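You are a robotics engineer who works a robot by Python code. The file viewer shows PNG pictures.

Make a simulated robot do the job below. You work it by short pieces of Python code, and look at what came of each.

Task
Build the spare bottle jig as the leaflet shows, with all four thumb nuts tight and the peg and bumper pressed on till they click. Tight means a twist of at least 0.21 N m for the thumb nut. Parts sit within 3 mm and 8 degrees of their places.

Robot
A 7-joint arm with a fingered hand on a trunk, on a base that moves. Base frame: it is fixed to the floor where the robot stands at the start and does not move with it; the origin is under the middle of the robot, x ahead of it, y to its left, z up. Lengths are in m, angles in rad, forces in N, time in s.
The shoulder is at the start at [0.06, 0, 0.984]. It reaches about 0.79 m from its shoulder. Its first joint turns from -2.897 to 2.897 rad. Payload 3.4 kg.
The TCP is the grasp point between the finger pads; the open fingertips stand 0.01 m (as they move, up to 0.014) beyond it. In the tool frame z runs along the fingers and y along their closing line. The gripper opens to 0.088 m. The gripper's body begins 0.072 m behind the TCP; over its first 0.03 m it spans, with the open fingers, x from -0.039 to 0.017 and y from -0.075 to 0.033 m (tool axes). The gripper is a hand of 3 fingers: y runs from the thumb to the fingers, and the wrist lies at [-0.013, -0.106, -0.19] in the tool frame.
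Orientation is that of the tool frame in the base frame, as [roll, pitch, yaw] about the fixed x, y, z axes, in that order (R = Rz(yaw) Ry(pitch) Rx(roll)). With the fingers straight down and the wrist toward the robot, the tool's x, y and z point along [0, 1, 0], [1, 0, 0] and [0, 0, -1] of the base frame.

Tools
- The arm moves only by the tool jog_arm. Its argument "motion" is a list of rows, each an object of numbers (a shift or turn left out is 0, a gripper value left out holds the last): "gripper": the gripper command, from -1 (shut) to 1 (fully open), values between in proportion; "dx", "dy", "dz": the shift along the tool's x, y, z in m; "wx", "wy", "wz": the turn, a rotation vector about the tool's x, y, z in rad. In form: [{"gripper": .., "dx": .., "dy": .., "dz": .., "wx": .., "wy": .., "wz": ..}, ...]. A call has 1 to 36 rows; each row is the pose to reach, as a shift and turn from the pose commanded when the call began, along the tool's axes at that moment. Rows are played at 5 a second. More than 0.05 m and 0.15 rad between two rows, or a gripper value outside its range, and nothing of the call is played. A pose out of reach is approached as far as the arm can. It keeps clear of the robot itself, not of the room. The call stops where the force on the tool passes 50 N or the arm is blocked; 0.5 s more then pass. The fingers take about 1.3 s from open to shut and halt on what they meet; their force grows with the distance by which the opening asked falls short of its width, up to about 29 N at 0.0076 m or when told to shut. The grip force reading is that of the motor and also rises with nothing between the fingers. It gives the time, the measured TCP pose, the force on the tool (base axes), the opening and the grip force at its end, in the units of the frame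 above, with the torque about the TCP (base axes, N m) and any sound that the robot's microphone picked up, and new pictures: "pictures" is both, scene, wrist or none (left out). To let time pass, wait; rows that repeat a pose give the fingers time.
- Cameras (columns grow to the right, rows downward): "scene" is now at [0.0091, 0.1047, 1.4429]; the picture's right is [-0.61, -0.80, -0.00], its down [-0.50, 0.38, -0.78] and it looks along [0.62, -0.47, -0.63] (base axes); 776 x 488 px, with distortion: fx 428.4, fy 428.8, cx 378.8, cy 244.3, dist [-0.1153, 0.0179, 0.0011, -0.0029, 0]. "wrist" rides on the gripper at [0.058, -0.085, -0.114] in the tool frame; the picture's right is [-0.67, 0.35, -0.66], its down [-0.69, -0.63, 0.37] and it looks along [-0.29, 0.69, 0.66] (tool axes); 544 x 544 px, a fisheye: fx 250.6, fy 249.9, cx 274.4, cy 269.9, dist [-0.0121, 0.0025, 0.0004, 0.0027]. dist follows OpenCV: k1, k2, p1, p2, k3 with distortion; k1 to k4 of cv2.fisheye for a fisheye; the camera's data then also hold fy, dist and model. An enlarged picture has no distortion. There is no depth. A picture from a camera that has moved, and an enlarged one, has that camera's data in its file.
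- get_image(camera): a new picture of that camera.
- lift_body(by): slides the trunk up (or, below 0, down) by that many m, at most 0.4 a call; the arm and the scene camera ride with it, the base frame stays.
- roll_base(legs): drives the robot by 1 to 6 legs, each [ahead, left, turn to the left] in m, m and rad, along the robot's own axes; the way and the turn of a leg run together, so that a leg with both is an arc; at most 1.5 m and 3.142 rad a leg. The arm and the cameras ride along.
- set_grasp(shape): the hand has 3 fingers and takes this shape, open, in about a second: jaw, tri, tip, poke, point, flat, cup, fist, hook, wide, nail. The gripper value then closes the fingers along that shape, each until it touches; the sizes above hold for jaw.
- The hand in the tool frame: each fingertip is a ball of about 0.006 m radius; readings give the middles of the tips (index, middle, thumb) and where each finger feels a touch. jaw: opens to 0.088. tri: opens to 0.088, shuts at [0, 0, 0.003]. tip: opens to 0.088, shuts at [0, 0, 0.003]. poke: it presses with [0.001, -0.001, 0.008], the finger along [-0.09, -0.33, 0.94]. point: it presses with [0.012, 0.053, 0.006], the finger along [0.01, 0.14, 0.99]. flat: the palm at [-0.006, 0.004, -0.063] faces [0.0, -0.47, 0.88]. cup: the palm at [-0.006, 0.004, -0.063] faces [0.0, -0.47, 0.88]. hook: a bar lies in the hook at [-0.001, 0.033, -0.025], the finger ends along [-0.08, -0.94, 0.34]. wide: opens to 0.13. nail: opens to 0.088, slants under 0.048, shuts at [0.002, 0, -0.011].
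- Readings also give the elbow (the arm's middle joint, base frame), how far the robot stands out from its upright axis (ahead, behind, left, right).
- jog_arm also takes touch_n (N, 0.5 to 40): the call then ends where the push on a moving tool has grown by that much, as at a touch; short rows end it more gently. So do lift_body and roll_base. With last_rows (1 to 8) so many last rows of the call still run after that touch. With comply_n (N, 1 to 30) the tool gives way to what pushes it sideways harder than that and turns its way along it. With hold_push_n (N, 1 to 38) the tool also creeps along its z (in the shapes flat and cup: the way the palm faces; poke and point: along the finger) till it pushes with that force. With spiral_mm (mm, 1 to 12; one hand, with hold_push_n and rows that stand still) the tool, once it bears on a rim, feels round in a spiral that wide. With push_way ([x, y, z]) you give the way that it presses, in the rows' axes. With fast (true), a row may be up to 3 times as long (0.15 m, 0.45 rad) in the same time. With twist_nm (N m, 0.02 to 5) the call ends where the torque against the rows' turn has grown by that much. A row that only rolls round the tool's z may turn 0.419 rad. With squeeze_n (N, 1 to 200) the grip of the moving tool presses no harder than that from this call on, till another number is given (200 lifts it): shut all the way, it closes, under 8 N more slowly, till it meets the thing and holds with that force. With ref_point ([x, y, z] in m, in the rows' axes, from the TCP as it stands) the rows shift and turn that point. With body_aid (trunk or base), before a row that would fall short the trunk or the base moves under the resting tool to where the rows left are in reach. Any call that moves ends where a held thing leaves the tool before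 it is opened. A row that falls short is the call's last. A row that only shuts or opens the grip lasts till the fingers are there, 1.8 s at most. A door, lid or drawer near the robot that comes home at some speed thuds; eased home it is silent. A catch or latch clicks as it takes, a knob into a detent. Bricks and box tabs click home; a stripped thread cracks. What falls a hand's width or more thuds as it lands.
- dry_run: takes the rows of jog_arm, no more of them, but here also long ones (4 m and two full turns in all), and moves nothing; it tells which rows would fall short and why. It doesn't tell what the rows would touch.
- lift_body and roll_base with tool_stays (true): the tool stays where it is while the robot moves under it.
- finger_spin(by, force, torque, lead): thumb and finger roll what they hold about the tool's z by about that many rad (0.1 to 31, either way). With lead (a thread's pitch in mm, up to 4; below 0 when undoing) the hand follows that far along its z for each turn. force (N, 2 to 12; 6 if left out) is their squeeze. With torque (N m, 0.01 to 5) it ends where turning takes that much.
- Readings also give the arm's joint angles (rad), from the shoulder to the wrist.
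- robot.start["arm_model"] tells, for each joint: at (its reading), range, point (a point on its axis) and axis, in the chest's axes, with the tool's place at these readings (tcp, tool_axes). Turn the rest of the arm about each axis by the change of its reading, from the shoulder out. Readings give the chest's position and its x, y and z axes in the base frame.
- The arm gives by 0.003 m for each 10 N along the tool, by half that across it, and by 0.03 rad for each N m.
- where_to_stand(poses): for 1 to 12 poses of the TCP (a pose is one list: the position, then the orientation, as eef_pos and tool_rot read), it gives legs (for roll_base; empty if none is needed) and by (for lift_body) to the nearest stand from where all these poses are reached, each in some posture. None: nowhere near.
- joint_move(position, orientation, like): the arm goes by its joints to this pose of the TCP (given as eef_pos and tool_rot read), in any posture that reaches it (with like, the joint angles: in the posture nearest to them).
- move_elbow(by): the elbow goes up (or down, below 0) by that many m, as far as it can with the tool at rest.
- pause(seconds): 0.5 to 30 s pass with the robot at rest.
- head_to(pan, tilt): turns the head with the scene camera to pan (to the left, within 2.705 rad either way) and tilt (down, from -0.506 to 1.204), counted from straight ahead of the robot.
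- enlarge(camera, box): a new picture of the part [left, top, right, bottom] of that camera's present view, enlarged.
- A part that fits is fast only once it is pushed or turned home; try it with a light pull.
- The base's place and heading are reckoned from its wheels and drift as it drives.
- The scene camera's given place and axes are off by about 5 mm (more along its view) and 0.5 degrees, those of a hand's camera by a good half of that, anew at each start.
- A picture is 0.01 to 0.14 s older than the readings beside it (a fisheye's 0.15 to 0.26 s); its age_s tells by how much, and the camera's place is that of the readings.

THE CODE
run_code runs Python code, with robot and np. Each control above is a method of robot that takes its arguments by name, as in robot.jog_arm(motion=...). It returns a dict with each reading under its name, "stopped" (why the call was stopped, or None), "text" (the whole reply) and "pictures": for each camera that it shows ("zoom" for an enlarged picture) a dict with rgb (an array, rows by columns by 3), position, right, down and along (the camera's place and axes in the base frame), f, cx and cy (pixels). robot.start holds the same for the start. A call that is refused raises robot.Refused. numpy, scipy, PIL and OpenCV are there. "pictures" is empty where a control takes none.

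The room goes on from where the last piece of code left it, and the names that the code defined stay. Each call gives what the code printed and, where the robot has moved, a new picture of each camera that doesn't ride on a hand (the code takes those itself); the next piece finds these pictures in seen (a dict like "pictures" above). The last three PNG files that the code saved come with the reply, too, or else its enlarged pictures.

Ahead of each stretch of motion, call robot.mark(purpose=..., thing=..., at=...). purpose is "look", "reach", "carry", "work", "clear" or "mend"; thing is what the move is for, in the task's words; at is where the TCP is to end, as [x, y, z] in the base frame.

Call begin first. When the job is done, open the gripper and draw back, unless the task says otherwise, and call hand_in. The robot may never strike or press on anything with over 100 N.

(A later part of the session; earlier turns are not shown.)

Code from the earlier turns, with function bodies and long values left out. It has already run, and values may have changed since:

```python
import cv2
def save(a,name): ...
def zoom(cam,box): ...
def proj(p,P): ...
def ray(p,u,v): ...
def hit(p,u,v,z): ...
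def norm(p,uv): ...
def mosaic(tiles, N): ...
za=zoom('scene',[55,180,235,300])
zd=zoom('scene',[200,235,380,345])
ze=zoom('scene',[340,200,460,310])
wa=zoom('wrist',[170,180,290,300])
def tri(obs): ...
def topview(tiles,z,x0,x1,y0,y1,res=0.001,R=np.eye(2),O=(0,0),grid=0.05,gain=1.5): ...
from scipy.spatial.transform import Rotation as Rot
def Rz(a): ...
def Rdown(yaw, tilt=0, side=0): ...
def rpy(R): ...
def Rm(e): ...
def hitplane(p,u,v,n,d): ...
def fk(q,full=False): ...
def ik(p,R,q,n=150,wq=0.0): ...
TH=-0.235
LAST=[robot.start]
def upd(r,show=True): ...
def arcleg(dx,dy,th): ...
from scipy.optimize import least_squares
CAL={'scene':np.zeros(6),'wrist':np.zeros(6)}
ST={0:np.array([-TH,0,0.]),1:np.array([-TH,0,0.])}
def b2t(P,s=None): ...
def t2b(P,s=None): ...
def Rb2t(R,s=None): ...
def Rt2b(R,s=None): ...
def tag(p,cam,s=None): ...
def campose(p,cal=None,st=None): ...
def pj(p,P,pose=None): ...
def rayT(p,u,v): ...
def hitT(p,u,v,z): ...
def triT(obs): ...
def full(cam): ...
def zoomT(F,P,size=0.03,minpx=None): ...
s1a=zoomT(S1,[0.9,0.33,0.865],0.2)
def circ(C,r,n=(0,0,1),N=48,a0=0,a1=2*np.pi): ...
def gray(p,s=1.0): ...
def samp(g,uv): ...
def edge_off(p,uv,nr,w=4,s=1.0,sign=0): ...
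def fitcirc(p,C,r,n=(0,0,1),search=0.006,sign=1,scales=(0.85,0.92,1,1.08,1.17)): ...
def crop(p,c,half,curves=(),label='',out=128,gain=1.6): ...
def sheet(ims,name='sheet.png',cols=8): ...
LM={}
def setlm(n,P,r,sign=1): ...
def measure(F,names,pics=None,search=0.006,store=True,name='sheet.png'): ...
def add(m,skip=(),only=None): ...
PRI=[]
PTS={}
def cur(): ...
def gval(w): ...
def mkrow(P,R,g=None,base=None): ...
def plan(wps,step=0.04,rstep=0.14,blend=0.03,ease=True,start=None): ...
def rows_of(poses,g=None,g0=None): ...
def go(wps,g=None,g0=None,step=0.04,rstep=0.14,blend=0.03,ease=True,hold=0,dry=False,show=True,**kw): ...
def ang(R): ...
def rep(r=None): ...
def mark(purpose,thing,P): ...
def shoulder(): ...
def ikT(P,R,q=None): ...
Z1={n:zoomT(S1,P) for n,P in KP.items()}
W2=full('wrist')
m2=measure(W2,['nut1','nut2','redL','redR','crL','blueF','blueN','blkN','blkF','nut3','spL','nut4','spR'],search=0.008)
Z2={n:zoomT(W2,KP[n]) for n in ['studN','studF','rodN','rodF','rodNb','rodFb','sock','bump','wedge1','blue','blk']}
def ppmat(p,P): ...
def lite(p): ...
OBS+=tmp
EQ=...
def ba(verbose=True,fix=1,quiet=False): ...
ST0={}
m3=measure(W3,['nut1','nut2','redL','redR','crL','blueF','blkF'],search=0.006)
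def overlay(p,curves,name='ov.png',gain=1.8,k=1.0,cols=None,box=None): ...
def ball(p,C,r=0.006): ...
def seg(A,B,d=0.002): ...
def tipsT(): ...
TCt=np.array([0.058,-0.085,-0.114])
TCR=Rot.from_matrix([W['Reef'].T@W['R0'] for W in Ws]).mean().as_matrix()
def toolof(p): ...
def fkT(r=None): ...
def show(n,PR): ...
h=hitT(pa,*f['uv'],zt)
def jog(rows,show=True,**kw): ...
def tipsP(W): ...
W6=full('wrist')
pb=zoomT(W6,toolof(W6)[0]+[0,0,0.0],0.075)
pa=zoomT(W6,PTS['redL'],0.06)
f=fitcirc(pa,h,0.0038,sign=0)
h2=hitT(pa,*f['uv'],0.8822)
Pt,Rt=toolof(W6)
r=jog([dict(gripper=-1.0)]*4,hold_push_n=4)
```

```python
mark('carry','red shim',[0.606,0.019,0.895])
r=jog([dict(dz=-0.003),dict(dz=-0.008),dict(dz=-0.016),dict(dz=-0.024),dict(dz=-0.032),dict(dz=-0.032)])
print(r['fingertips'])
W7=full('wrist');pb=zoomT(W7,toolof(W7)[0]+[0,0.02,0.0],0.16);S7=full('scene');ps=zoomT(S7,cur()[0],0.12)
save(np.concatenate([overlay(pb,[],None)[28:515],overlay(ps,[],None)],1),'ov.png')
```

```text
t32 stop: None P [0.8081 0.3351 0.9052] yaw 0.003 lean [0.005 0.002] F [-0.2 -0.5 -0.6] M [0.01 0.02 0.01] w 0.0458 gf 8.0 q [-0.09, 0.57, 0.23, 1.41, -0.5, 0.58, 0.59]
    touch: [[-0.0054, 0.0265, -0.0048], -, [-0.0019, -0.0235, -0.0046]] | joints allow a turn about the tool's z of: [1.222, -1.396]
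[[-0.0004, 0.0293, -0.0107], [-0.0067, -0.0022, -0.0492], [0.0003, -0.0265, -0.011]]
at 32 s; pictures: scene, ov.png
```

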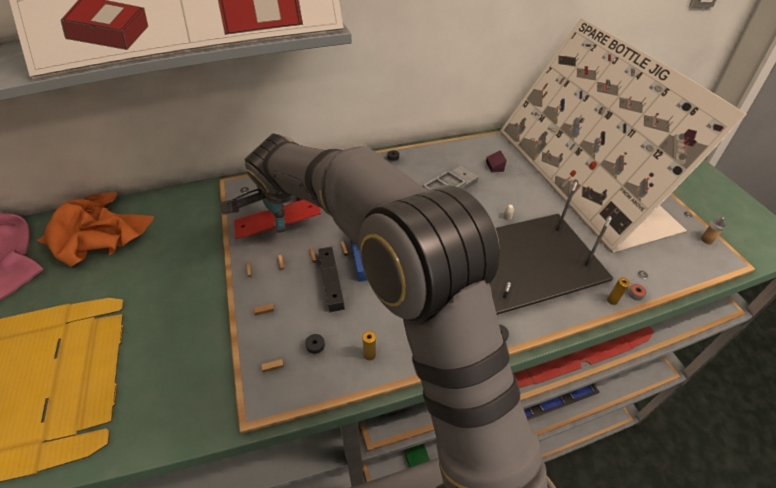

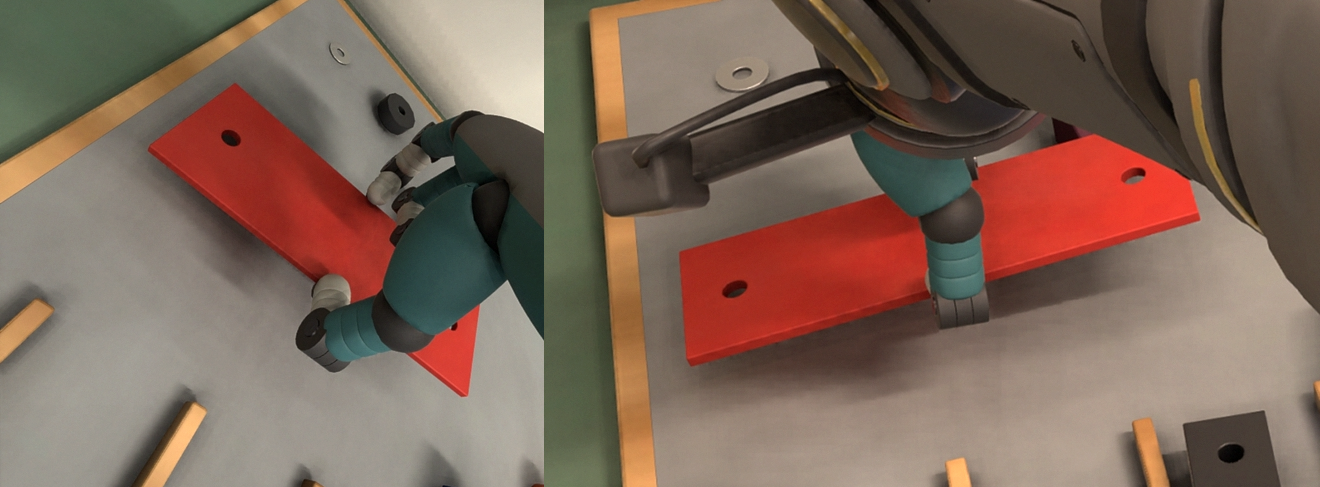

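```python
VC={}
def vkey(p): return (p['cam'],p['stand'],tuple(np.round(p['position'],4)),tuple(np.round(p['R0'][:,2],4)))
def campose(p):
    c=CAL[p['cam']];S=ST[p['stand']];v=VC.get(vkey(p),np.zeros(6))
    R=p['R0']@Rot.from_rotvec(c[:3]+v[:3]).as_matrix();o=np.array(p['position'])+p['R0']@(c[3:6]+v[3:])
    Z=Rz(S[0]);return Z@R,Z@o+np.array([S[1],S[2],0])
def toolof(p):
    R,o=campose(p);c=CAL['wrist'];Rc=TCR@Rot.from_rotvec(c[:3]).as_matrix();tc=TCt+TCR@c[3:]
    Rt=R@Rc.T;return o-Rt@tc,Rt
DIST=[('redL','redR',0.124),('crL','crR',0.124),('studN','studF',0.124)]
VS=np.array([0.002]*3+[0.0007]*3)
def ba(verbose=False,fix=1,quiet=False):
    names=sorted({o['n'] for o in OBS});sts=[s for s in ST if s!=fix];views=sorted({vkey(o['p']) for o in OBS})
    for n in names:
        if n not in PTS: PTS[n]=LM[n]['P'].copy()
    k1=12+3*len(sts);k2=k1+6*len(views)
    x0=np.concatenate([CAL['scene'],CAL['wrist']]+[ST[s] for s in sts]+[VC.get(v,np.zeros(6)) for v in views]+[PTS[n] for n in names]);ix={n:k2+3*i for i,n in enumerate(names)}
    I=np.array([ix[o['n']] for o in OBS])[:,None]+np.arange(3);vi=np.array([views.index(vkey(o['p'])) for o in OBS]);first=[list(vi).index(i) for i in range(len(views))]
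    R0=np.array([OBS[i]['p']['R0'] for i in first]);O0=np.array([OBS[i]['p']['position'] for i in first])
    isw=np.array([v[0]=='wrist' for v in views]).astype(int);allst=list(ST);si=np.array([allst.index(v[1]) for v in views])
    D=np.array([np.append((o['uv']-[o['p']['cx'],o['p']['cy']])/o['p']['f'],1) for o in OBS]);D/=np.linalg.norm(D,axis=1)[:,None]
    E1=np.cross(D,[0,1,0]);E1/=np.linalg.norm(E1,axis=1)[:,None];E2=np.cross(D,E1);sg=np.array([o.get('s',1) for o in OBS])
    Pall=x0[k2:].copy();Sp=np.concatenate([ST0.get(s,np.array([-TH,0,0])) for s in sts])
    def f(x,raw=False):
        st=dict(ST);st.update({s:x[12+3*i:15+3*i] for i,s in enumerate(sts)})
        V=x[k1:k2].reshape(-1,6);C=x[:12].reshape(2,6)[isw]+V;S=np.array([st[s] for s in allst]);Z=Rot.from_rotvec(S[:,:1]*[0,0,1]).as_matrix()[si]
        R=Z@R0@Rot.from_rotvec(C[:,:3]).as_matrix();o=np.einsum('nij,nj->ni',Z,O0+np.einsum('nij,nj->ni',R0,C[:,3:]));o[:,:2]+=S[si,1:]
        Q=np.einsum('nji,nj->ni',R[vi],x[I]-o[vi]);d=np.linalg.norm(Q,axis=1);e=np.stack([(Q*E1).sum(1),(Q*E2).sum(1)],1)
        if raw:return e
        e=(e/(np.hypot(0.0001,0.0003*d)*sg)[:,None]).ravel();e=np.sign(e)*np.sqrt(8*(np.sqrt(1+e*e/4)-1)+1e-18)
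        out=[e,x[:3]/0.007,x[3:6]/np.array([0.004,0.004,0.008]),x[6:9]/0.004,x[9:12]/np.array([0.0025,0.0025,0.004]),(V/VS).ravel(),(x[12:k1]-Sp)/0.03]
        out.append([(x[ix[n]+a]-v)/s for n,a,v,s in PRI if n in ix])
        out.append([(x[ix[a]+2]-x[ix[b]+2])/0.0002 for a,b in EQ if a in ix and b in ix])
        out.append([(np.linalg.norm(x[ix[a]:ix[a]+3]-x[ix[b]:ix[b]+3])-d_)/0.0002 for a,b,d_ in DIST if a in ix and b in ix])
        out.append((x[k2:]-Pall)/0.05)
        return np.concatenate(out)
    x=x0.copy()
    for it in range(8):
        r0=f(x);J=np.empty((len(r0),len(x)))
        for k in range(len(x)):
            x[k]+=1e-6;J[:,k]=(f(x)-r0)/1e-6;x[k]-=1e-6
        Hs=J.T@J;dx=-np.linalg.solve(Hs,J.T@r0);x+=dx
        if np.abs(dx).max()<2e-5:break
    CAL['scene']=x[:6].copy();CAL['wrist']=x[6:12].copy()
    for i,s in enumerate(sts):ST[s]=x[12+3*i:15+3*i].copy()
    for i,v in enumerate(views):VC[v]=x[k1+6*i:k1+6*i+6].copy()
    sd=np.sqrt(np.diag(np.linalg.inv(Hs)))
    for n in names: PTS[n]=x[ix[n]:ix[n]+3].copy()
    for n in LM:
        if LM[n].get('id',n) in ix: LM[n]['P']=PTS[LM[n].get('id',n)].copy()
    rw=np.linalg.norm(f(x,True),axis=1)*1000
    print('rms',np.sqrt((rw**2).mean()).round(2),'n',len(rw),'worst',[(int(i),OBS[i]['n'],OBS[i]['p']['cam'][0],float(rw[i].round(1))) for i in np.argsort(-rw)[:3]],'Vrms',(np.sqrt((x[k1:k2].reshape(-1,6)**2).mean(0))*1000).round(1))
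    if not quiet: print('scene',CAL['scene'],'wrist',CAL['wrist'],'sd',sd[6:12],{s:ST[s] for s in sts[-1:]})
    if verbose:
        for n in (names if verbose is True else verbose): print(n,PTS[n],(sd[ix[n]:ix[n]+3]*1000).round(1))
PRI.append(('redL',2,0.8824,0.0005))
def efit(pics,model,x0,sd,ws=(0.003,0.002,0.001,0.0006,0.0004),mask=None,minmag=0.012,ret=False):
    x=np.array(x0,float);x0=x.copy();sd=np.array(sd,float)
    def pr(x,p):
        cs=model(x,p);uv=[pj(p,c) for c in cs];return cs,uv
    for w in ws:
        data=[]
        for p in pics:
            cs,uv=pr(x,p);T=np.concatenate([np.gradient(u,axis=0) for u in uv]);uv=np.concatenate(uv);C=np.concatenate(cs)
            nr=np.stack([T[:,1],-T[:,0]],1);nr/=np.linalg.norm(nr,axis=1)[:,None]+1e-9
            h,wd=p['rgb'].shape[:2];ok=(uv[:,0]>4)&(uv[:,0]<wd-4)&(uv[:,1]>4)&(uv[:,1]<h-4)
            if mask is not None: ok&=mask(p,uv)
            if ok.sum()<3: continue
            k=ppmat(p,C[ok].mean(0));wp=max(w*k,2.0)
            off,m=edge_off(p,uv[ok],nr[ok],w=wp,s=1.0);g=m>minmag
            idx=np.where(ok)[0][g];data.append((p,idx,uv[idx]+off[g,None]*nr[idx],nr[idx],k,np.sqrt(np.minimum(m[g]/0.05,1))))
        def f(x):
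            e=[((np.concatenate(pr(x,p)[1])[idx]-t)*n).sum(1)/k*wt for p,idx,t,n,k,wt in data]
            return np.concatenate(e)
        sc=max(w/4,0.00012)
        for it in range(4):
            r0=f(x);J=np.stack([(f(x+np.eye(len(x))[k]*1e-6)-r0)/1e-6 for k in range(len(x))],1)
            wt=1/(1+(r0/sc)**2)/0.0004**2
            Hs=(J.T*wt)@J+np.diag(1/sd**2);x=x-np.linalg.solve(Hs,(J.T*wt)@r0+(x-x0)/sd**2)
    r0=f(x);print('  efit n',len(r0),'inl',int((np.abs(r0)<0.00025).sum()),'sd',(np.sqrt(np.diag(np.linalg.inv(Hs)))*1000).round(2))
    return x
def pose6(x,R0=np.eye(3)): return np.array(x[:3]),Rot.from_rotvec(x[3:6]).as_matrix()@R0
def rect(lx,ly,z=0,d=0.002,m=0.0015):
    a,b=lx/2,ly/2
    return [seg([-a+m,b,z],[a-m,b,z],d),seg([-a+m,-b,z],[a-m,-b,z],d),seg([a,-b+m,z],[a,b-m,z],d),seg([-a,-b+m,z],[-a,b-m,z],d)]
def boxedges(lx,ly,z0,z1,cam,d=0.002,inner=True,m=0.0015,c=(0,0)):
    # edges of a box visible from cam (in the box frame)
    lo=np.array([c[0]-lx/2,c[1]-ly/2,z0]);hi=np.array([c[0]+lx/2,c[1]+ly/2,z1]);out=[]
    for ax in range(3):
        i,j=[k for k in range(3) if k!=ax]
        for si in (0,1):
            for sj in (0,1):
                vi=cam[i]>hi[i] if si else cam[i]<lo[i];vj=cam[j]>hi[j] if sj else cam[j]<lo[j]
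                if (vi or vj) and (inner or not(vi and vj)) and hi[ax]-lo[ax]>2*m+0.001:
                    A=np.zeros(3);A[i]=(hi if si else lo)[i];A[j]=(hi if sj else lo)[j];B=A.copy();A[ax]=lo[ax]+m;B[ax]=hi[ax]-m;out.append(seg(A,B,d))
    return out
def rigid(fn,R0=np.eye(3),ref=None):
    # fn(cam in part frame)-> curves in the part frame; visibility fixed from first use per picture
    cache={}
    def model(x,p):
        P,R=pose6(x,R0);k=id(p)
        if k not in cache: cache[k]=fn(R.T@(campose(p)[1]-P))
        return [c@R.T+P for c in cache[k]]
    return model
def show_fit(pics,model,x,name='ov.png',H=440,extra=[]):
    ims=[overlay(p,model(x,p)+list(extra),None,k=H/p['rgb'].shape[0],cols=[(0,255,0)]*len(model(x,p))+[(0,200,255)]*len(extra))[:H] for p in pics]
    save(np.concatenate(ims,1),name)
ba(True)
shimf=lambda cam:boxedges(0.156,0.05,-0.003,0,cam,inner=False)+[circ([s*0.062,0,0],0.00375,N=24) for s in(1,-1)]
Pt,Rt=toolof(W7)
q1=zoomT(W7,Pt+Rt@[0.05,0,0],0.09);q2=zoomT(W7,Pt+Rt@[-0.04,0,-0.005],0.11)
R0=Rz(np.pi/2)
obj=np.array([[0.078,-0.025,0],[0.078,0.025,0],[0.062,0,0],[-0.078,0.025,0]]);uv=np.array([(235,111),(149,175),(231,166),(468,421)])
x=least_squares(lambda x:(pj(pb,obj@pose6(x,R0)[1].T+x[:3])-uv).ravel(),np.r_[Pt+[0,0,0.007],0,0,0]).x;print(x)
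mdl=rigid(shimf,R0);x=efit([q1,q2],mdl,x,[0.003]*3+[0.05]*3,ws=(0.0015,0.001,0.0006));print(x,Rt.T@(x[:3]-Pt))
show_fit([q1,q2],mdl,x)
```

```text
rms 0.09 n 69 worst [(51, 'studFb', 's', 0.3), (45, 'rodN', 's', 0.2), (1, 'nut2', 's', 0.2)] Vrms [0.7 0.9 0.8 0.1 0.2 0.5]
scene [-0.0037  0.0004  0.0025  0.0058 -0.0005  0.0121] wrist [-0.0002 -0.0006 -0.0023  0.0007 -0.0023 -0.0058] sd [0.0016 0.0016 0.0016 0.0017 0.0019 0.0019] {0: array([ 0.2422,  0.0027, -0.0013])}
bear [ 0.4847 -0.2018  0.8904] [2.4 2.1 1. ]
blkF [0.7074 0.2694 0.898 ] [2.3 2.1 0.6]
blkN [0.6177 0.276  0.898 ] [2.3 2.  0.6]
blueF [0.7517 0.2062 0.9041] [2.3 2.1 0.6]
blueN [0.6625 0.2168 0.9041] [2.3 2.  0.6]
crL [0.8002 0.0604 0.8923] [2.4 2.1 0.7]
crR [ 0.8504 -0.053   0.8923] [2.4 2.1 0.7]
nut1 [0.9393 0.3349 0.8924] [2.4 2.2 0.6]
nut2 [0.9632 0.0658 0.8924] [2.5 2.2 0.6]
nut3 [0.5499 0.3213 0.8924] [2.3 2.1 0.6]
nut4 [0.4856 0.0609 0.8924] [2.3 2.  0.6]
redL [0.8087 0.3982 0.8823] [2.3 2.1 0.5]
redR [0.8089 0.2743 0.8824] [2.3 2.1 0.5]
rodF [ 0.6503 -0.1498  0.9993] [2.5 2.6 1.1]
rodN [ 0.5603 -0.1496  0.9993] [2.4 2.5 1.1]
spL [0.5151 0.2501 0.9273] [2.3 2.  0.8]
spR [ 0.4869 -0.1539  0.9273] [2.4 2.1 0.8]
studF [0.6675 0.0204 0.9224] [2.3 2.1 0.9]
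studFb [0.667  0.0209 0.8899] [2.6 2.2 1.9]
studN [0.5435 0.0206 0.9224] [2.3 2.  0.9]
studNb [0.5433 0.0209 0.8899] [2.4 2.2 1.9]
[ 0.8154  0.3358  0.9097 -0.1393  0.0008 -0.0117]
  efit n 227 inl 219 sd [0.14 0.1  0.18 3.61 3.65 2.42]
[ 0.814   0.3357  0.9105 -0.1208  0.022  -0.0139] [ 0.001   0.0057 -0.0045]
at 32 s; pictures: ov.png
```

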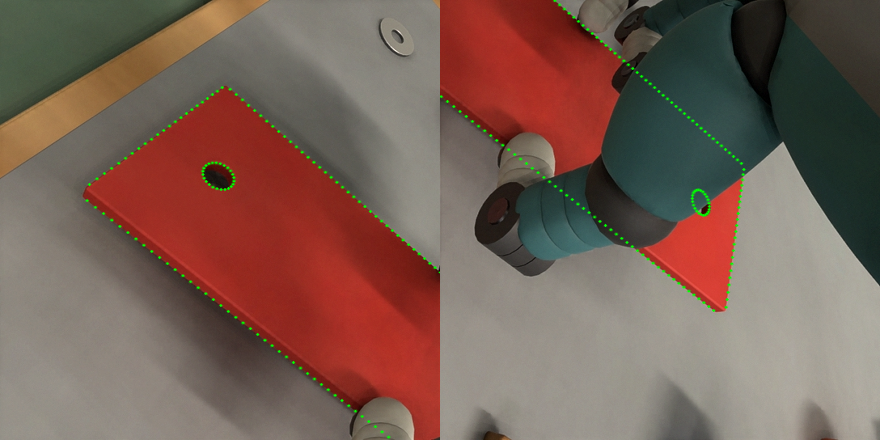

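```python
def shimm(x,p):
    P,R=pose6(x,R0);cam=R.T@(campose(p)[1]-P);L,Wd,t=x[6:9]
    cs=[c*[L/0.156,Wd/0.05,t/0.003] for c in boxedges(0.156,0.05,-0.003,0,np.round(cam,2),inner=False)]+[circ([s*0.062,0,0],0.00375,N=24) for s in(1,-1)]
    return [c@R.T+P for c in cs]
c=(PTS['redL']+PTS['redR'])/2
xa=efit([s1a,za,m3['redL']['pic'],m2['redL']['pic'],m2['redR']['pic']],shimm,np.r_[c,0,0,0,0.156,0.05,0.003],[0.001]*3+[0.001,0.001,0.01,0.002,0.002,0.001],ws=(0.0015,0.001,0.0006));print(xa)
for uv,s in (((191,289),1),((590,176),-1)):
    Ph=x[:3]+pose6(x,R0)[1]@[s*0.062,0,0];o,d=rayT(ps,*uv);print(Ph,(np.eye(3)-np.outer(d,d))@(Ph-o))
print(cur()[0],Pt)
xb=efit([q1,q2],shimm,np.r_[x,xa[6:]],[0.003]*3+[0.05]*3+[1e-5]*3,ws=(0.0015,0.001,0.0006));print(xb,Rt.T@(xb[:3]-Pt))
```

```text
efit n 974 inl 944 sd [0.08 0.03 0.08 0.69 0.95 0.88 0.08 0.13 0.1 ]
[ 0.809   0.3363  0.882  -0.0005  0.0003  0.0023  0.1557  0.0497  0.0032]
[0.8147 0.3972 0.903 ] [ 0.001  -0.0013  0.001 ]
[0.8132 0.2742 0.918 ] [ 0.0009 -0.0012  0.0012]
[0.8081 0.3351 0.9052] [0.8083 0.3347 0.906 ]
  efit n 231 inl 217 sd [0.14 0.1  0.19 3.64 3.72 2.44 0.01 0.01 0.01]
[ 0.8138  0.3357  0.9108 -0.1186  0.0215 -0.0124  0.1557  0.0497  0.0032] [ 0.001   0.0055 -0.0048]
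at 32 s; pictures: none, as the robot has not moved
```

```python
def go(wps,g=None,g0=None,step=0.04,rstep=0.14,blend=0.03,ease=True,hold=0,dry=False,show=True,base=None,**kw):
    base=base or cur();poses=plan(wps,step,rstep,blend,ease,start=base);poses+=[poses[-1]]*hold
    if dry:
        q=LAST[0]['joint angles'];worst=0
        for P,R in poses: q,e=ikT(P,R,q);worst=max(worst,e)
        print('ik err %.4f'%worst,q.round(2),len(poses),'rows');return
    while poses:
        k=0
        while k<min(36,len(poses)) and np.linalg.norm(Rot.from_matrix(base[1].T@poses[k][1]).as_rotvec())<3.0:k+=1
        rows=[mkrow(P,R,base=base) for P,R in poses[:k]]
        if g is not None:
            for r in rows[0 if g0 is None else min(len(rows)-1,int(g0*len(rows))):]: r['gripper']=float(g)
        r=jog(rows,show=False,**kw);base=poses[k-1];poses=poses[k:]
        if r['stopped']:break
    if show: rep(r)
    return r
def best(W=None):
    # fused estimate of the tool pose
    c=[cur(),fkT()];w=[1,0.7]
    if W is not None: c.append(toolof(W));w.append(3)
    return np.average([k[0] for k in c],0,w),Rot.from_matrix([k[1] for k in c]).mean(w).as_matrix()
def held(W,P,R):
    Pt,Rt=toolof(W);return Rt.T@(P-Pt),Rt.T@R
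def toolfor(H,P,R):
    Rt=R@H[1].T;return np.array(P)-Rt@H[0],Rt
Hs_=held(W7,*pose6(xb,R0))
mid=(PTS['studN']+PTS['studF'])/2
Pq,Rq=toolfor(Hs_,mid+[0,0,0.018],np.eye(3));print(Pq,ang(Rq))
P,R=cur()
wps=[([P[0]-0.01,P[1]-0.01,0.945],R),([0.66,0.10,0.955],Rdown(-1.15)),(Pq,Rq)]
go(wps,dry=True)
go(wps,step=0.03,rstep=0.12,base=best(W7))
W8=full('wrist');save(cv2.resize(W8['rgb'],None,fx=1.3,fy=1.3,interpolation=cv2.INTER_CUBIC),'w.png')
```

```text
[0.605  0.0259 0.9354] (np.float64(-1.5559530749477357), array([ 0.1213, -0.0257]))
ik err 0.0000 [ 0.01  0.01 -0.2   2.08 -0.81  0.94  1.84] 14 rows
t36 stop: None P [0.6055 0.0263 0.9362] yaw -1.561 lean [ 0.123 -0.026] F [ 0.9  0.  -0.3] M [-0.04  0.   -0.02] w 0.0455 gf 7.9 q [0.0, 0.02, -0.21, 2.07, -0.8, 0.95, 1.85]
    touch: [[-0.0044, 0.0274, -0.005], -, [-0.0034, -0.0232, -0.0043]] | joints allow a turn about the tool's z of: [2.269, -0.873]
at 36 s; pictures: scene, w.png
```

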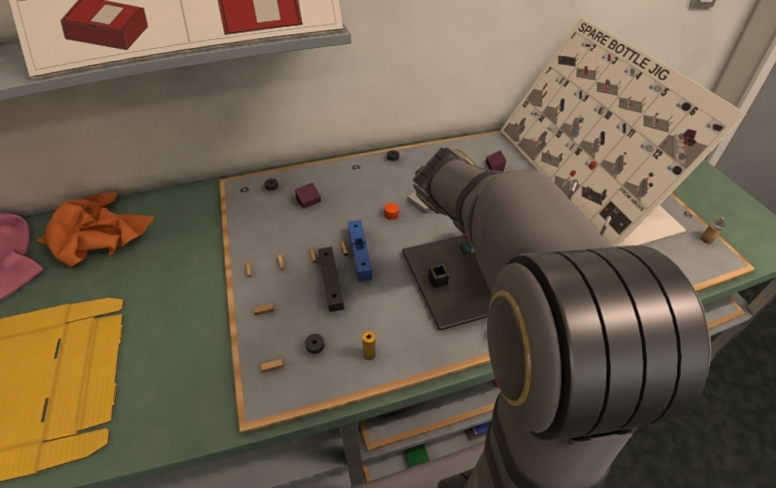

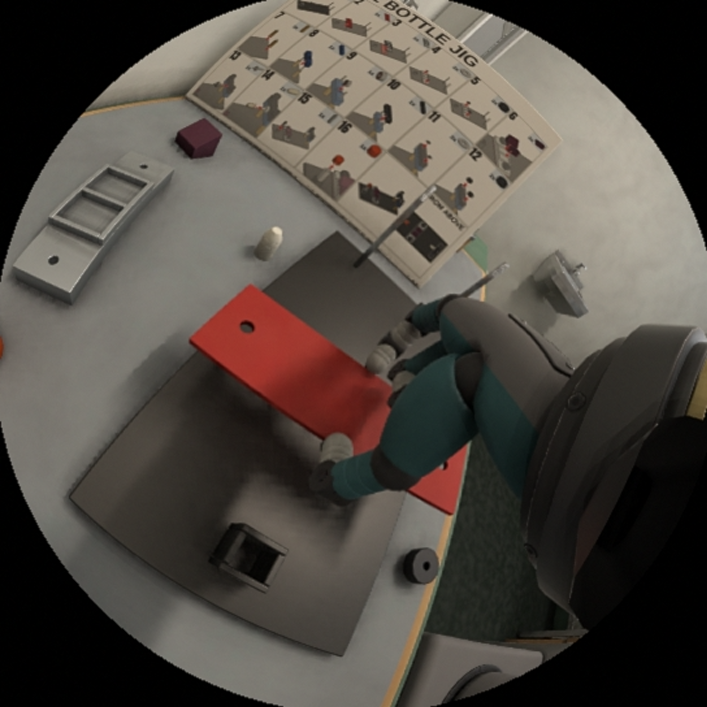

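```python
m8=measure(W8,['crL','crR','nut4'],search=0.008)
add(m8);ba(['studN','studF'])
Pt,Rt=toolof(W8)
uv=np.array([(252,285),(190,338),(247,326),(451,512)])/1.3
x=least_squares(lambda x:(pj(W8,obj@pose6(x)[1].T+x[:3])-uv).ravel(),np.r_[Pt+[0,0,0.005],0,0,0]).x;print(x)
q1=zoomT(W8,x[:3]+pose6(x)[1]@[0.05,0,0],0.09);q2=zoomT(W8,x[:3]+pose6(x)[1]@[-0.04,0,0],0.11)
shimf=lambda cam:boxedges(0.1557,0.0497,-0.0032,0,cam,inner=False)+[circ([s*0.062,0,0],0.00375,N=24) for s in(1,-1)]
mdl=rigid(shimf);x=efit([q1,q2],mdl,x,[0.003]*3+[0.05]*3,ws=(0.0015,0.001,0.0006));print(x,Rt.T@(x[:3]-Pt))
show_fit([q1,q2],mdl,x,extra=[seg(PTS[n],PTS[n]-[0,0,0.035]) for n in('studN','studF')])
```

```text
rms 0.15 n 72 worst [(70, 'crR', 'w', 0.7), (69, 'crL', 'w', 0.6), (51, 'studFb', 's', 0.4)] Vrms [1.2 1.1 2.3 0.2 0.2 0.5]
scene [-0.0035  0.0009  0.0023  0.0071  0.0017  0.0093] wrist [ 0.0001 -0.0007 -0.0039 -0.0004 -0.     -0.0086] sd [0.0015 0.0015 0.0015 0.0007 0.0007 0.0008] {0: array([ 0.2418,  0.0026, -0.001 ])}
studN [0.5397 0.0203 0.9227] [0.7 0.7 0.9]
studF [0.6637 0.0201 0.9227] [0.8 0.7 0.9]
[ 0.6081  0.0213  0.9372 -0.0521  0.1672 -0.0175]
  efit n 226 inl 171 sd [0.18 0.14 0.19 3.77 4.69 3.2 ]
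[ 0.6071  0.023   0.9391  0.0102  0.1346 -0.016 ] [ 0.0015  0.0027 -0.0032]
at 36 s; pictures: sheet.png, ov.png
```

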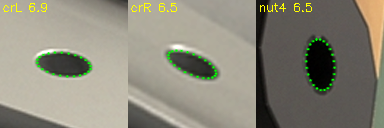

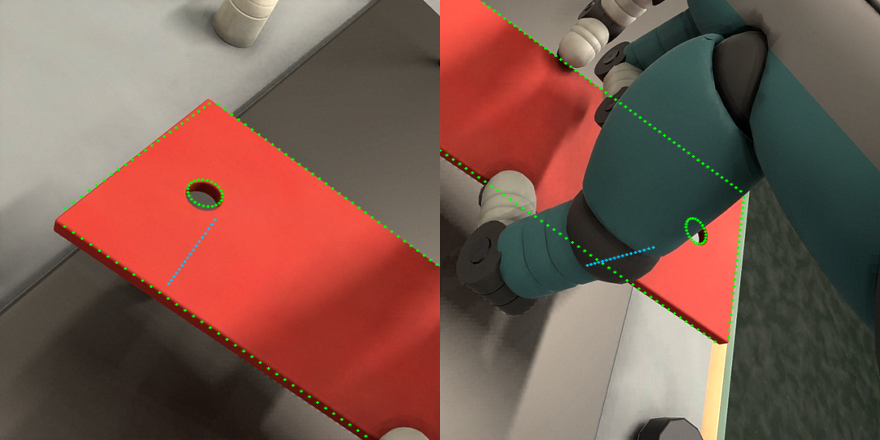

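```python
print(triT([(zd,75,116),(W2,284/1.5,381/1.5),(W8,70/1.3,496/1.3)]),triT([(zd,129,375),(W2,143/1.5,547/1.5),(W8,343/1.3,655/1.3)]),triT([(ze,240,96),(W2,510/1.5,584/1.5),(W8,340/1.3,231/1.3)]),hitT(W2,466/1.5,725/1.5,0.8875))
sk=zoomT(W8,[0.6,0.12,0.9],0.06)
save(np.concatenate([overlay(p,[],None,gain=2.6,k=440/p['rgb'].shape[0])[:440,:440] if p['cam']=='wrist' else overlay(p,[],None,gain=2.6,box=[200,20,640,460]) for p in (Z1['sock'],Z2['sock'],sk)],1),'ov.png')
```

```text
(array([0.6859, 0.1393, 0.8872]), [0.21, 0.89, 0.99]) (array([0.5183, 0.1393, 0.8878]), [0.51, 0.99, 0.75]) (array([ 0.6833, -0.1782,  0.8898]), [0.82, 1.68, 1.17]) [ 0.5184 -0.1811  0.8875]
at 36 s; pictures: ov.png
```

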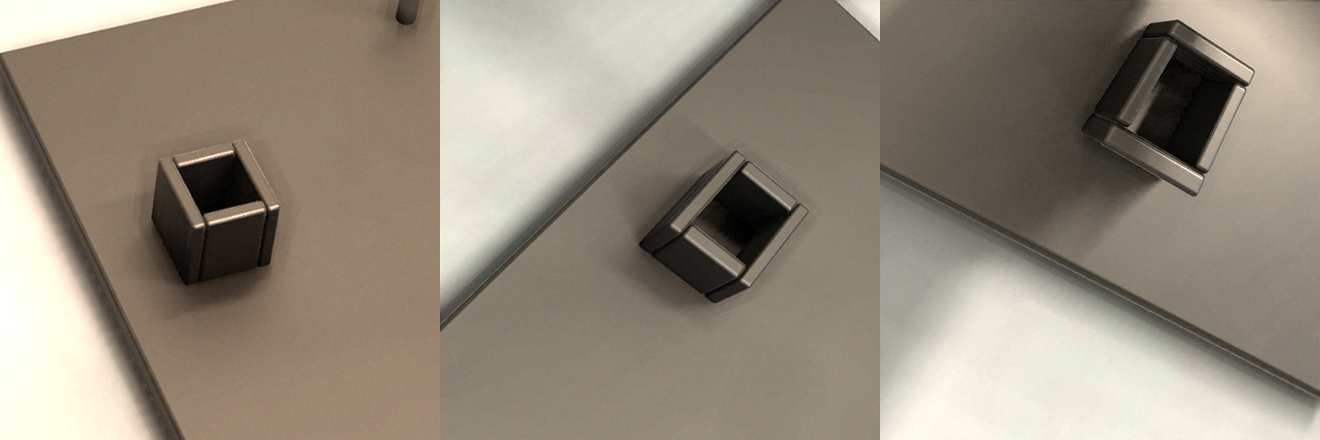

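```python
k=440/544
for o in ([(Z1['sock'],246+200,141+20),(Z2['sock'],(807-440)/k,207/k),(sk,(1178-880)/k,20/k)],[(Z1['sock'],159+200,158+20),(Z2['sock'],(739-440)/k,151/k),(sk,(1090-880)/k,117/k)],
          [(Z1['sock'],190+200,222+20),(Z2['sock'],(669-440)/k,228/k),(sk,(1197-880)/k,191/k)],[(Z1['sock'],279+200,205+20),(Z2['sock'],(750-440)/k,285/k),(sk,(1253-880)/k,72/k)]): print(triT(o[:2]),triT(o))
```

```text
(array([0.6131, 0.0966, 0.9142]), [1.06, 1.06]) (array([0.6135, 0.0963, 0.9135]), [0.96, 1.18, 0.27])
(array([0.6143, 0.12  , 0.9132]), [0.12, 0.12]) (array([0.6175, 0.1186, 0.9081]), [0.76, 1.23, 0.59])
(array([0.5886, 0.1209, 0.9158]), [1.02, 1.02]) (array([0.5898, 0.1202, 0.9136]), [1.21, 1.1, 0.47])
(array([0.5898, 0.0962, 0.9133]), [0.21, 0.21]) (array([0.5898, 0.0963, 0.9133]), [0.29, 0.15, 0.16])
at 36 s; pictures: none, as the robot has not moved
```

```python
# plate params: a,b (mid of studs), ztop, yaw, Lx, Ly, cy(offset of plate centre), thick, sock b, sock size, sock h, sock inner
def platecurves(x,cam,d=0.004):
    P=np.array(x[:3]);R=Rz(x[3]);c=R.T@(cam-P)
    cs=[]
    for e in boxedges(0.168,0.32,-0.008,0,c-[0,-0.041,0],d=d,inner=False,m=0.004):
        if abs(e[:,2].max())<1e-6 and abs(e[:,2].min())<1e-6: cs.append(e*[x[4]/0.168,x[5]/0.32,1]+[0,x[6],0])
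    for e in boxedges(0.024,0.024,0,0.025,c-[0,0.088,0],d=0.0015,inner=False,m=0.002):
        cs.append(e*[x[8]/0.024,x[8]/0.024,x[9]/0.025]+[0,x[7],0])
    return [e@R.T+P for e in cs]
_c={}
def platem(x,p):
    if id(p) not in _c:_c[id(p)]=campose(p)[1]
    return platecurves(x,_c[id(p)])
mid=(PTS['studN']+PTS['studF'])/2
xp0=np.r_[mid[:2],0.888,0,0.168,0.32,-0.041,0.088,0.024,0.025]
pp=[Z1['sock'],Z1['studF'],Z1['studN'],Z1['rodFb'],Z2['sock'],Z2['studF'],Z2['studN'],Z2['rodFb'],Z2['rodNb'],zd,ze,wa]
XP=efit(pp,platem,xp0,[0.002,0.0001,0.002,0.01,0.003,0.003,0.003,0.003,0.002,0.002],ws=(0.002,0.0015,0.001,0.0006),minmag=0.02);print(XP,mid)
def vfit(pics,curvefn,pts=[],ws=(0.002,0.001,0.0006),minmag=0.02,sd=None):
    key=vkey(pics[0]);v0=VC.get(key,np.zeros(6)).copy();cam=campose(pics[0])[1];cs=curvefn(cam);R0_,o0=campose(pics[0])
    def model(v,p):
        VC[key]=v;R,o=campose(p);VC[key]=v0
        return [((c-o)@R)@R0_.T+o0 for c in cs]
    v=efit(pics,model,v0,VS*1.5 if sd is None else sd,ws=ws,minmag=minmag);VC[key]=v;print('  view corr',(v*1000).round(1),'was',(v0*1000).round(1))
    return cs
pv=[zoomT(W8,P,0.1) for P in ([0.68,0.11,0.888],[0.56,0.12,0.888],[0.68,-0.13,0.888])]+[sk]
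show_fit([Z1['sock'],Z2['sock'],sk,pv[2]],platem,XP,H=330)
```

```text
efit n 790 inl 720 sd [0.09 0.1  0.1  0.38 0.21 0.12 0.11 0.11 0.07 0.15]
[ 0.6017  0.0202  0.8886  0.0003  0.1681  0.3192 -0.0397  0.0881  0.0246  0.0251] [0.6017 0.0202 0.9227]
at 36 s; pictures: ov.png
```

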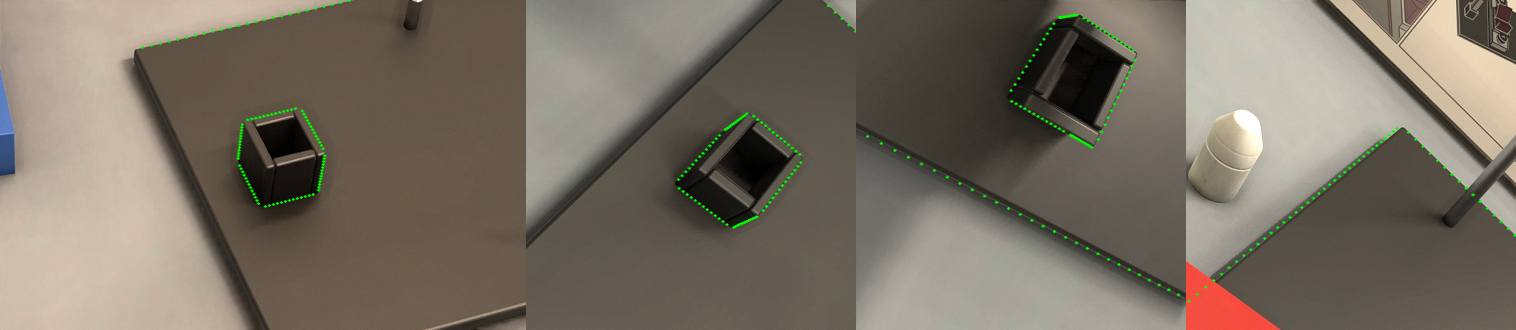

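```python
def cylsil(A,B,r,cam,d=0.002):
    A=np.array(A,float);B=np.array(B,float);u=(B-A)/np.linalg.norm(B-A);v=cam-A;v=v-u*(v@u);D=np.linalg.norm(v);v/=D;w=np.cross(u,v)
    c=min(r/D,0.99);s=np.sqrt(1-c*c)
    return [seg(A+r*(c*v+k*s*w),B+r*(c*v+k*s*w),d) for k in(1,-1)]
def static1(cam):
    cs=platecurves(XP,cam)
    for n in('rodN','rodF'): cs+=cylsil(PTS[n]-[0,0,0.018],PTS[n]-[0,0,0.105],0.003,cam,0.004)
    cs.append(circ(PTS['nut4'],0.0033,N=24))
    return cs
pv+= [m8['nut4']['pic'],zoomT(W8,PTS['rodF']-[0,0,0.05],0.12)]
cs=vfit(pv,static1,ws=(0.003,0.002,0.001,0.0006))
for n in m8: print(n,(pj(m8[n]['pic'],PTS[n])-m8[n]['uv'])/ppmat(m8[n]['pic'],PTS[n])*1000)
save(np.concatenate([overlay(p,cs,None,k=0.6) for p in (pv[0],pv[2],pv[3],pv[5])],1),'s1.png')
shimf=lambda cam:boxedges(0.1557,0.0497,-0.0032,0,cam,inner=True)+[circ([s*0.062,0,0],0.00375,N=24) for s in(1,-1)]
Pt,Rt=toolof(W8)
o1=[(q1,209/k,100/k),(q1,55/k,219/k),(q1,204.5/k,194/k),(q2,(729-440)/k,340/k)]
x=least_squares(lambda x:np.concatenate([pj(p,pose6(x)[1]@ob+x[:3])-[u,v] for ob,(p,u,v) in zip(obj,o1)]),x).x;print(x)
mdl=rigid(shimf);x=efit([q1,q2],mdl,x,[0.003]*3+[0.05]*3,ws=(0.001,0.0006,0.0005));print(x,Rt.T@(x[:3]-Pt))
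show_fit([q1,q2],mdl,x,extra=[seg(PTS[n],PTS[n]-[0,0,0.035]) for n in('studN','studF')])
```

```text
efit n 599 inl 470 sd [0.39 0.7  0.47 0.17 0.11 0.04]
  view corr [ 2.2 -3.8 -7.2 -0.  -0.5 -0.8] was [ 2.4 -1.7 -5.5 -0.1 -0.  -0.3]
crL [0.5572 0.3258]
crR [0.4226 0.4251]
nut4 [-0.1413  0.0478]
[ 0.6072  0.0233  0.9399 -0.0029  0.127   0.0082]
  efit n 309 inl 304 sd [0.14 0.12 0.16 3.4  3.8  2.34]
[ 0.6067  0.0246  0.9407 -0.0036  0.105   0.0183] [ 0.0008  0.0014 -0.0044]
at 36 s; pictures: s1.png, ov.png
```

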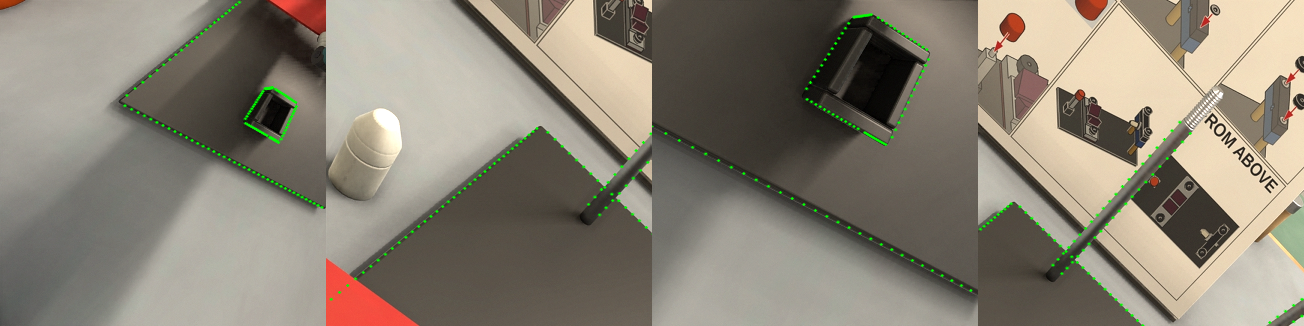

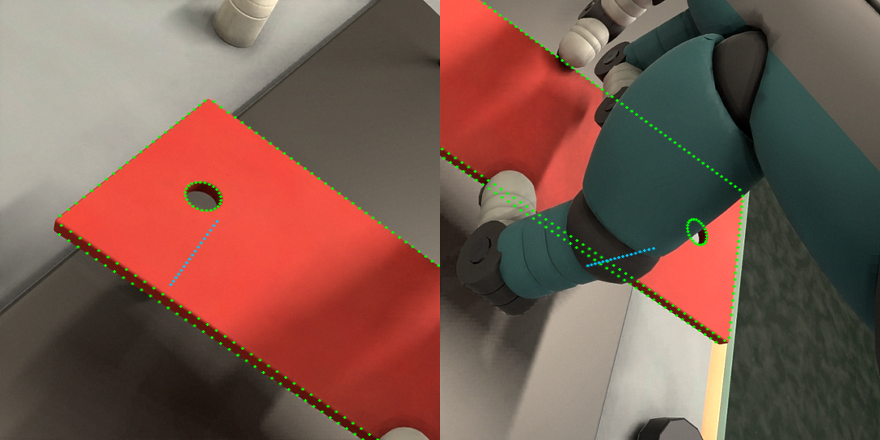

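```python
Hs_=held(W8,*pose6(x))
Rp=Rz(-0.0016)@Rot.from_rotvec([0,0.105,0]).as_matrix()
Pq,Rq=toolfor(Hs_,[mid[0]+0.0002,mid[1],0.9227+0.0032+0.0065+0.001],Rp)
go([(Pq,Rq)],step=0.005,base=toolof(W8),hold=1)
W9=full('wrist')
def viewfit(W,Ps,fn,size=0.1,**kw):
    pv=[p for p in (zoomT(W,P,size) for P in Ps) if p is not None];cs=vfit(pv,fn,**kw);return pv,cs
PV=[[0.68,0.11,0.888],[0.59,0.11,0.9],[0.68,-0.13,0.888],PTS['nut4'],PTS['rodF']-[0,0,0.05]]
pv,cs=viewfit(W9,PV,static1,ws=(0.003,0.002,0.001,0.0006))
def heldfit(W,H,fn,offs,size=0.1,ws=(0.002,0.001,0.0006,0.0005),sd=[0.003]*3+[0.05]*3,**kw):
    Pt,Rt=toolof(W);P=Pt+Rt@H[0];R=Rt@H[1];qs=[zoomT(W,P+R@o,size) for o in offs];qs=[q for q in qs if q is not None]
    mdl=rigid(fn,R);x=efit(qs,mdl,np.r_[P,0,0,0],sd,ws=ws,**kw);P,R=pose6(x,R)
    print('part',P,'rot',Rot.from_matrix(R).as_rotvec(),'in tool',Rt.T@(P-Pt));return P,R,qs,mdl,x
Ps_,Rs_,qs,mdl,x=heldfit(W9,Hs_,shimf,[[0.05,0,0],[-0.04,0,0]])
q3=zoomT(W9,PTS['studF'],0.03)
show_fit(qs+[q3],mdl,x,extra=[circ(PTS[n],0.002,N=16) for n in('studN','studF')])
```

```text
t37 stop: None P [0.6    0.0228 0.9285] yaw -1.576 lean [ 0.117 -0.029] F [0.  0.4 0.2] M [-0.02 -0.    0.02] w 0.0455 gf 7.6 q [0.01, 0.02, -0.21, 2.09, -0.82, 0.94, 1.87]
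    touch: [[-0.0045, 0.0265, -0.005], -, [-0.0038, -0.023, -0.0036]] | joints allow a turn about the tool's z of: [2.443, -0.873]
  efit n 463 inl 365 sd [0.43 0.76 0.5  0.18 0.11 0.05]
  view corr [ 8.2 -6.   2.3  0.3  0.7 -0.5] was [0. 0. 0. 0. 0. 0.]
  efit n 314 inl 306 sd [0.13 0.13 0.17 3.53 3.8  2.28]
part [0.6    0.021  0.9336] rot [-0.005   0.0935  0.0018] in tool [ 0.0006  0.0012 -0.0047]
at 37 s; pictures: scene, ov.png
```

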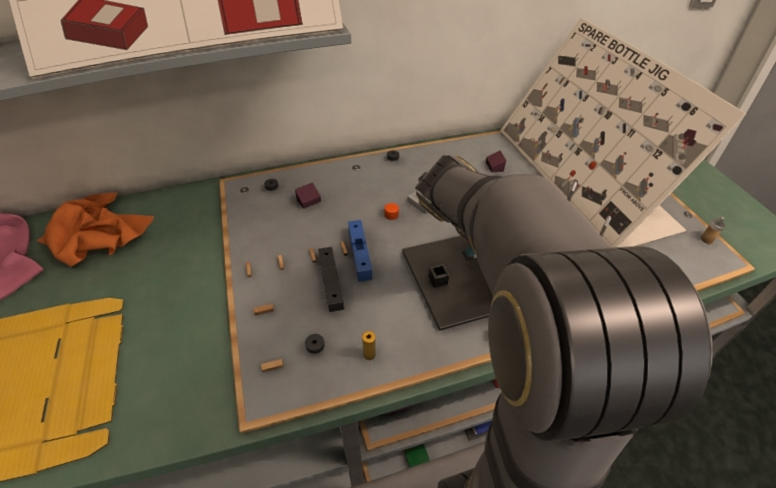

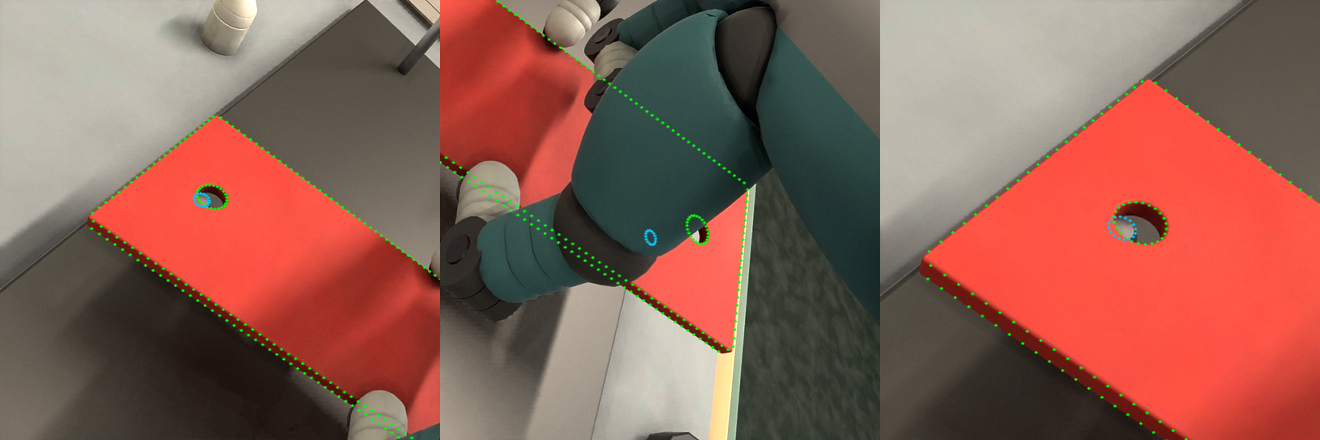

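```python
VS=np.array([0.004]*3+[0.0007]*3)
def rel(W,dP,dR=np.eye(3),about=None):
    Pt,Rt=toolof(W);c=Pt if about is None else np.array(about)
    return c+dR@(Pt-c)+dP,dR@Rt
Pq,Rq=rel(W9,np.array([0.0018,-0.0008,0]),Rz(-0.003))
go([(Pq,Rq),(Pq-[0,0,0.019],Rq)],step=0.003,blend=0.001,base=toolof(W9),touch_n=3,ease=False)
W10=full('wrist')
pv,cs=viewfit(W10,PV,static1,ws=(0.003,0.002,0.001,0.0006))
Ps_,Rs_,qs,mdl,x=heldfit(W10,Hs_,shimf,[[0.05,0,0],[-0.04,0,0]])
show_fit(qs,mdl,x,extra=[circ(PTS[n],0.002,N=16) for n in('studN','studF')])
```

```text
t39 stop: stopped in row 5: the force on the tool changed by as much as was asked; the commanded pose now lies on the row's line, as far along as the tool got P [0.6006 0.0214 0.9205] yaw -1.575 lean [ 0.116 -0.027] F [0.8 1.4 0. ] M [-0.02 -0.    0.04] w 0.0433 gf 8.2 q [0.01, 0.04, -0.22, 2.1, -0.82, 0.92, 1.88]
    touch: [[-0.0034, 0.0268, -0.0055], -, [-0.0026, -0.0229, -0.0046]] | joints allow a turn about the tool's z of: [2.443, -0.873] | stopped in row 5: the force on the tool changed by as much as was asked; the commanded pose now lies on the row's line, as far along as the tool got
  efit n 467 inl 403 sd [0.4  0.73 0.48 0.16 0.1  0.04]
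  view corr [ 0.5 -1.5  3.2  0.2 -0.2  0.3] was [0. 0. 0. 0. 0. 0.]
  efit n 310 inl 291 sd [0.14 0.16 0.2  4.07 4.3  2.58]
part [0.6007 0.0211 0.9283] rot [0.0144 0.063  0.0013] in tool [ 0.0005 -0.0006 -0.0073]
at 39 s; pictures: scene, ov.png
```

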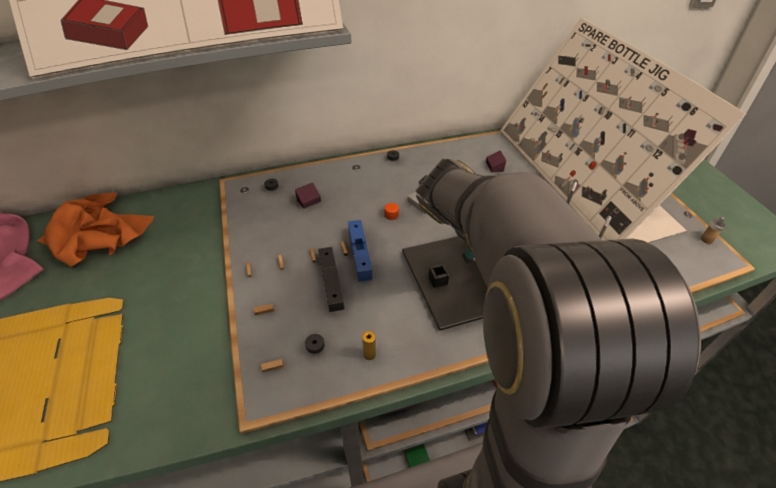

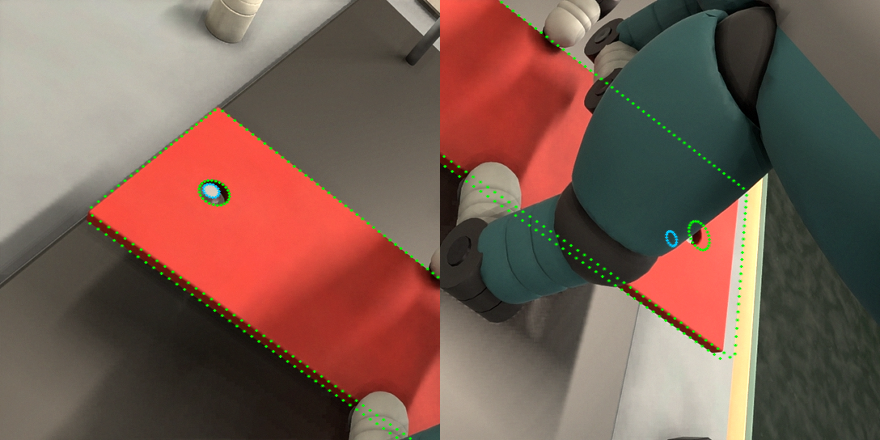

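```python
o1=[(qs[0],218/k,108/k),(qs[0],89/k,211/k),(qs[0],214/k,191/k),(qs[1],(725-440)/k,349/k)]
x=least_squares(lambda x:np.concatenate([pj(p,pose6(x)[1]@ob+x[:3])-[u,v] for ob,(p,u,v) in zip(obj,o1)]),np.r_[Ps_,0,0.03,0]).x;print(x)
mdl=rigid(shimf);x=efit(qs,mdl,x,[0.003]*3+[0.05]*3,ws=(0.001,0.0006,0.0005));Ps_,Rs_=pose6(x);print(x,[Ps_+Rs_@[s*0.062,0,0] for s in(1,-1)],PTS['studF'],PTS['studN'])
show_fit(qs,mdl,x,extra=[circ(PTS[n],0.002,N=16) for n in('studN','studF')])
```

```text
[ 0.6015  0.018   0.9252 -0.0141  0.0823 -0.0049]
  efit n 311 inl 261 sd [0.13 0.16 0.21 4.57 4.22 2.88]
[ 0.601   0.0191  0.926  -0.003   0.0512  0.015 ] [array([0.6629, 0.0201, 0.9228]), array([0.5391, 0.0182, 0.9291])] [0.6637 0.0201 0.9227] [0.5397 0.0203 0.9227]
at 39 s; pictures: ov.png
```

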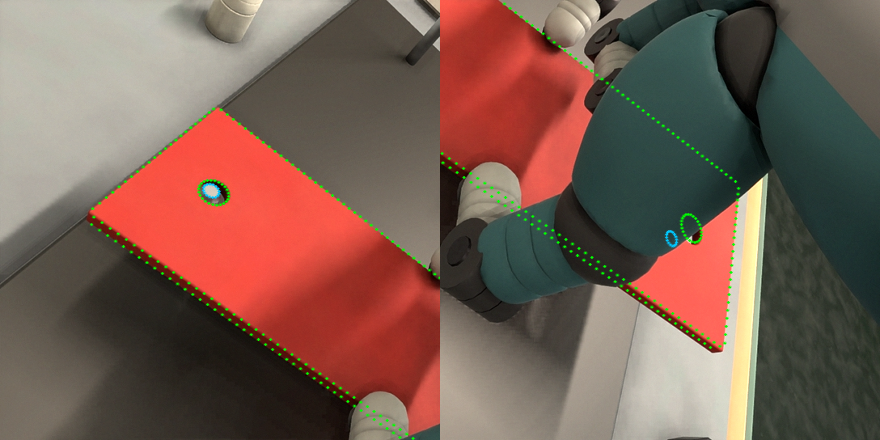

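```python
def chroma(p,gainc=1.0):
    q={k:v for k,v in p.items() if not k.startswith('g')};g=np.log(p['rgb'].astype(np.float32)+6);g=(g-g.mean(-1,keepdims=True))*gainc
    for s in(1.0,1.5): q['g%.1f'%s]=cv2.GaussianBlur(g,(0,0),s)
    return q
shims=lambda cam:boxedges(0.1557,0.0497,-0.0032,0,cam,inner=False)
qc=[chroma(q) for q in qs];Pt,Rt=toolof(W10)
mdl=rigid(shims);x=efit(qc,mdl,np.r_[Pt+Rt@[0.0006,0.0012,-0.0047],0,0.05,0],[0.001]*3+[0.02,0.05,0.02],ws=(0.003,0.002,0.001,0.0006,0.0005));Ps_,Rs_=pose6(x);print(x,Rt.T@(Ps_-Pt),[Ps_+Rs_@[s*0.062,0,0] for s in(1,-1)])
show_fit(qs,rigid(shimf),x,extra=[circ(PTS[n],0.002,N=16) for n in('studN','studF')])
```

```text
efit n 166 inl 161 sd [0.18 0.16 0.22 4.49 4.87 3.  ]
[ 0.601   0.0196  0.926  -0.0077  0.0494  0.0102] [ 0.0005  0.0009 -0.005 ] [array([0.6629, 0.0203, 0.923 ]), array([0.5391, 0.019 , 0.9291])]
at 39 s; pictures: ov.png
```

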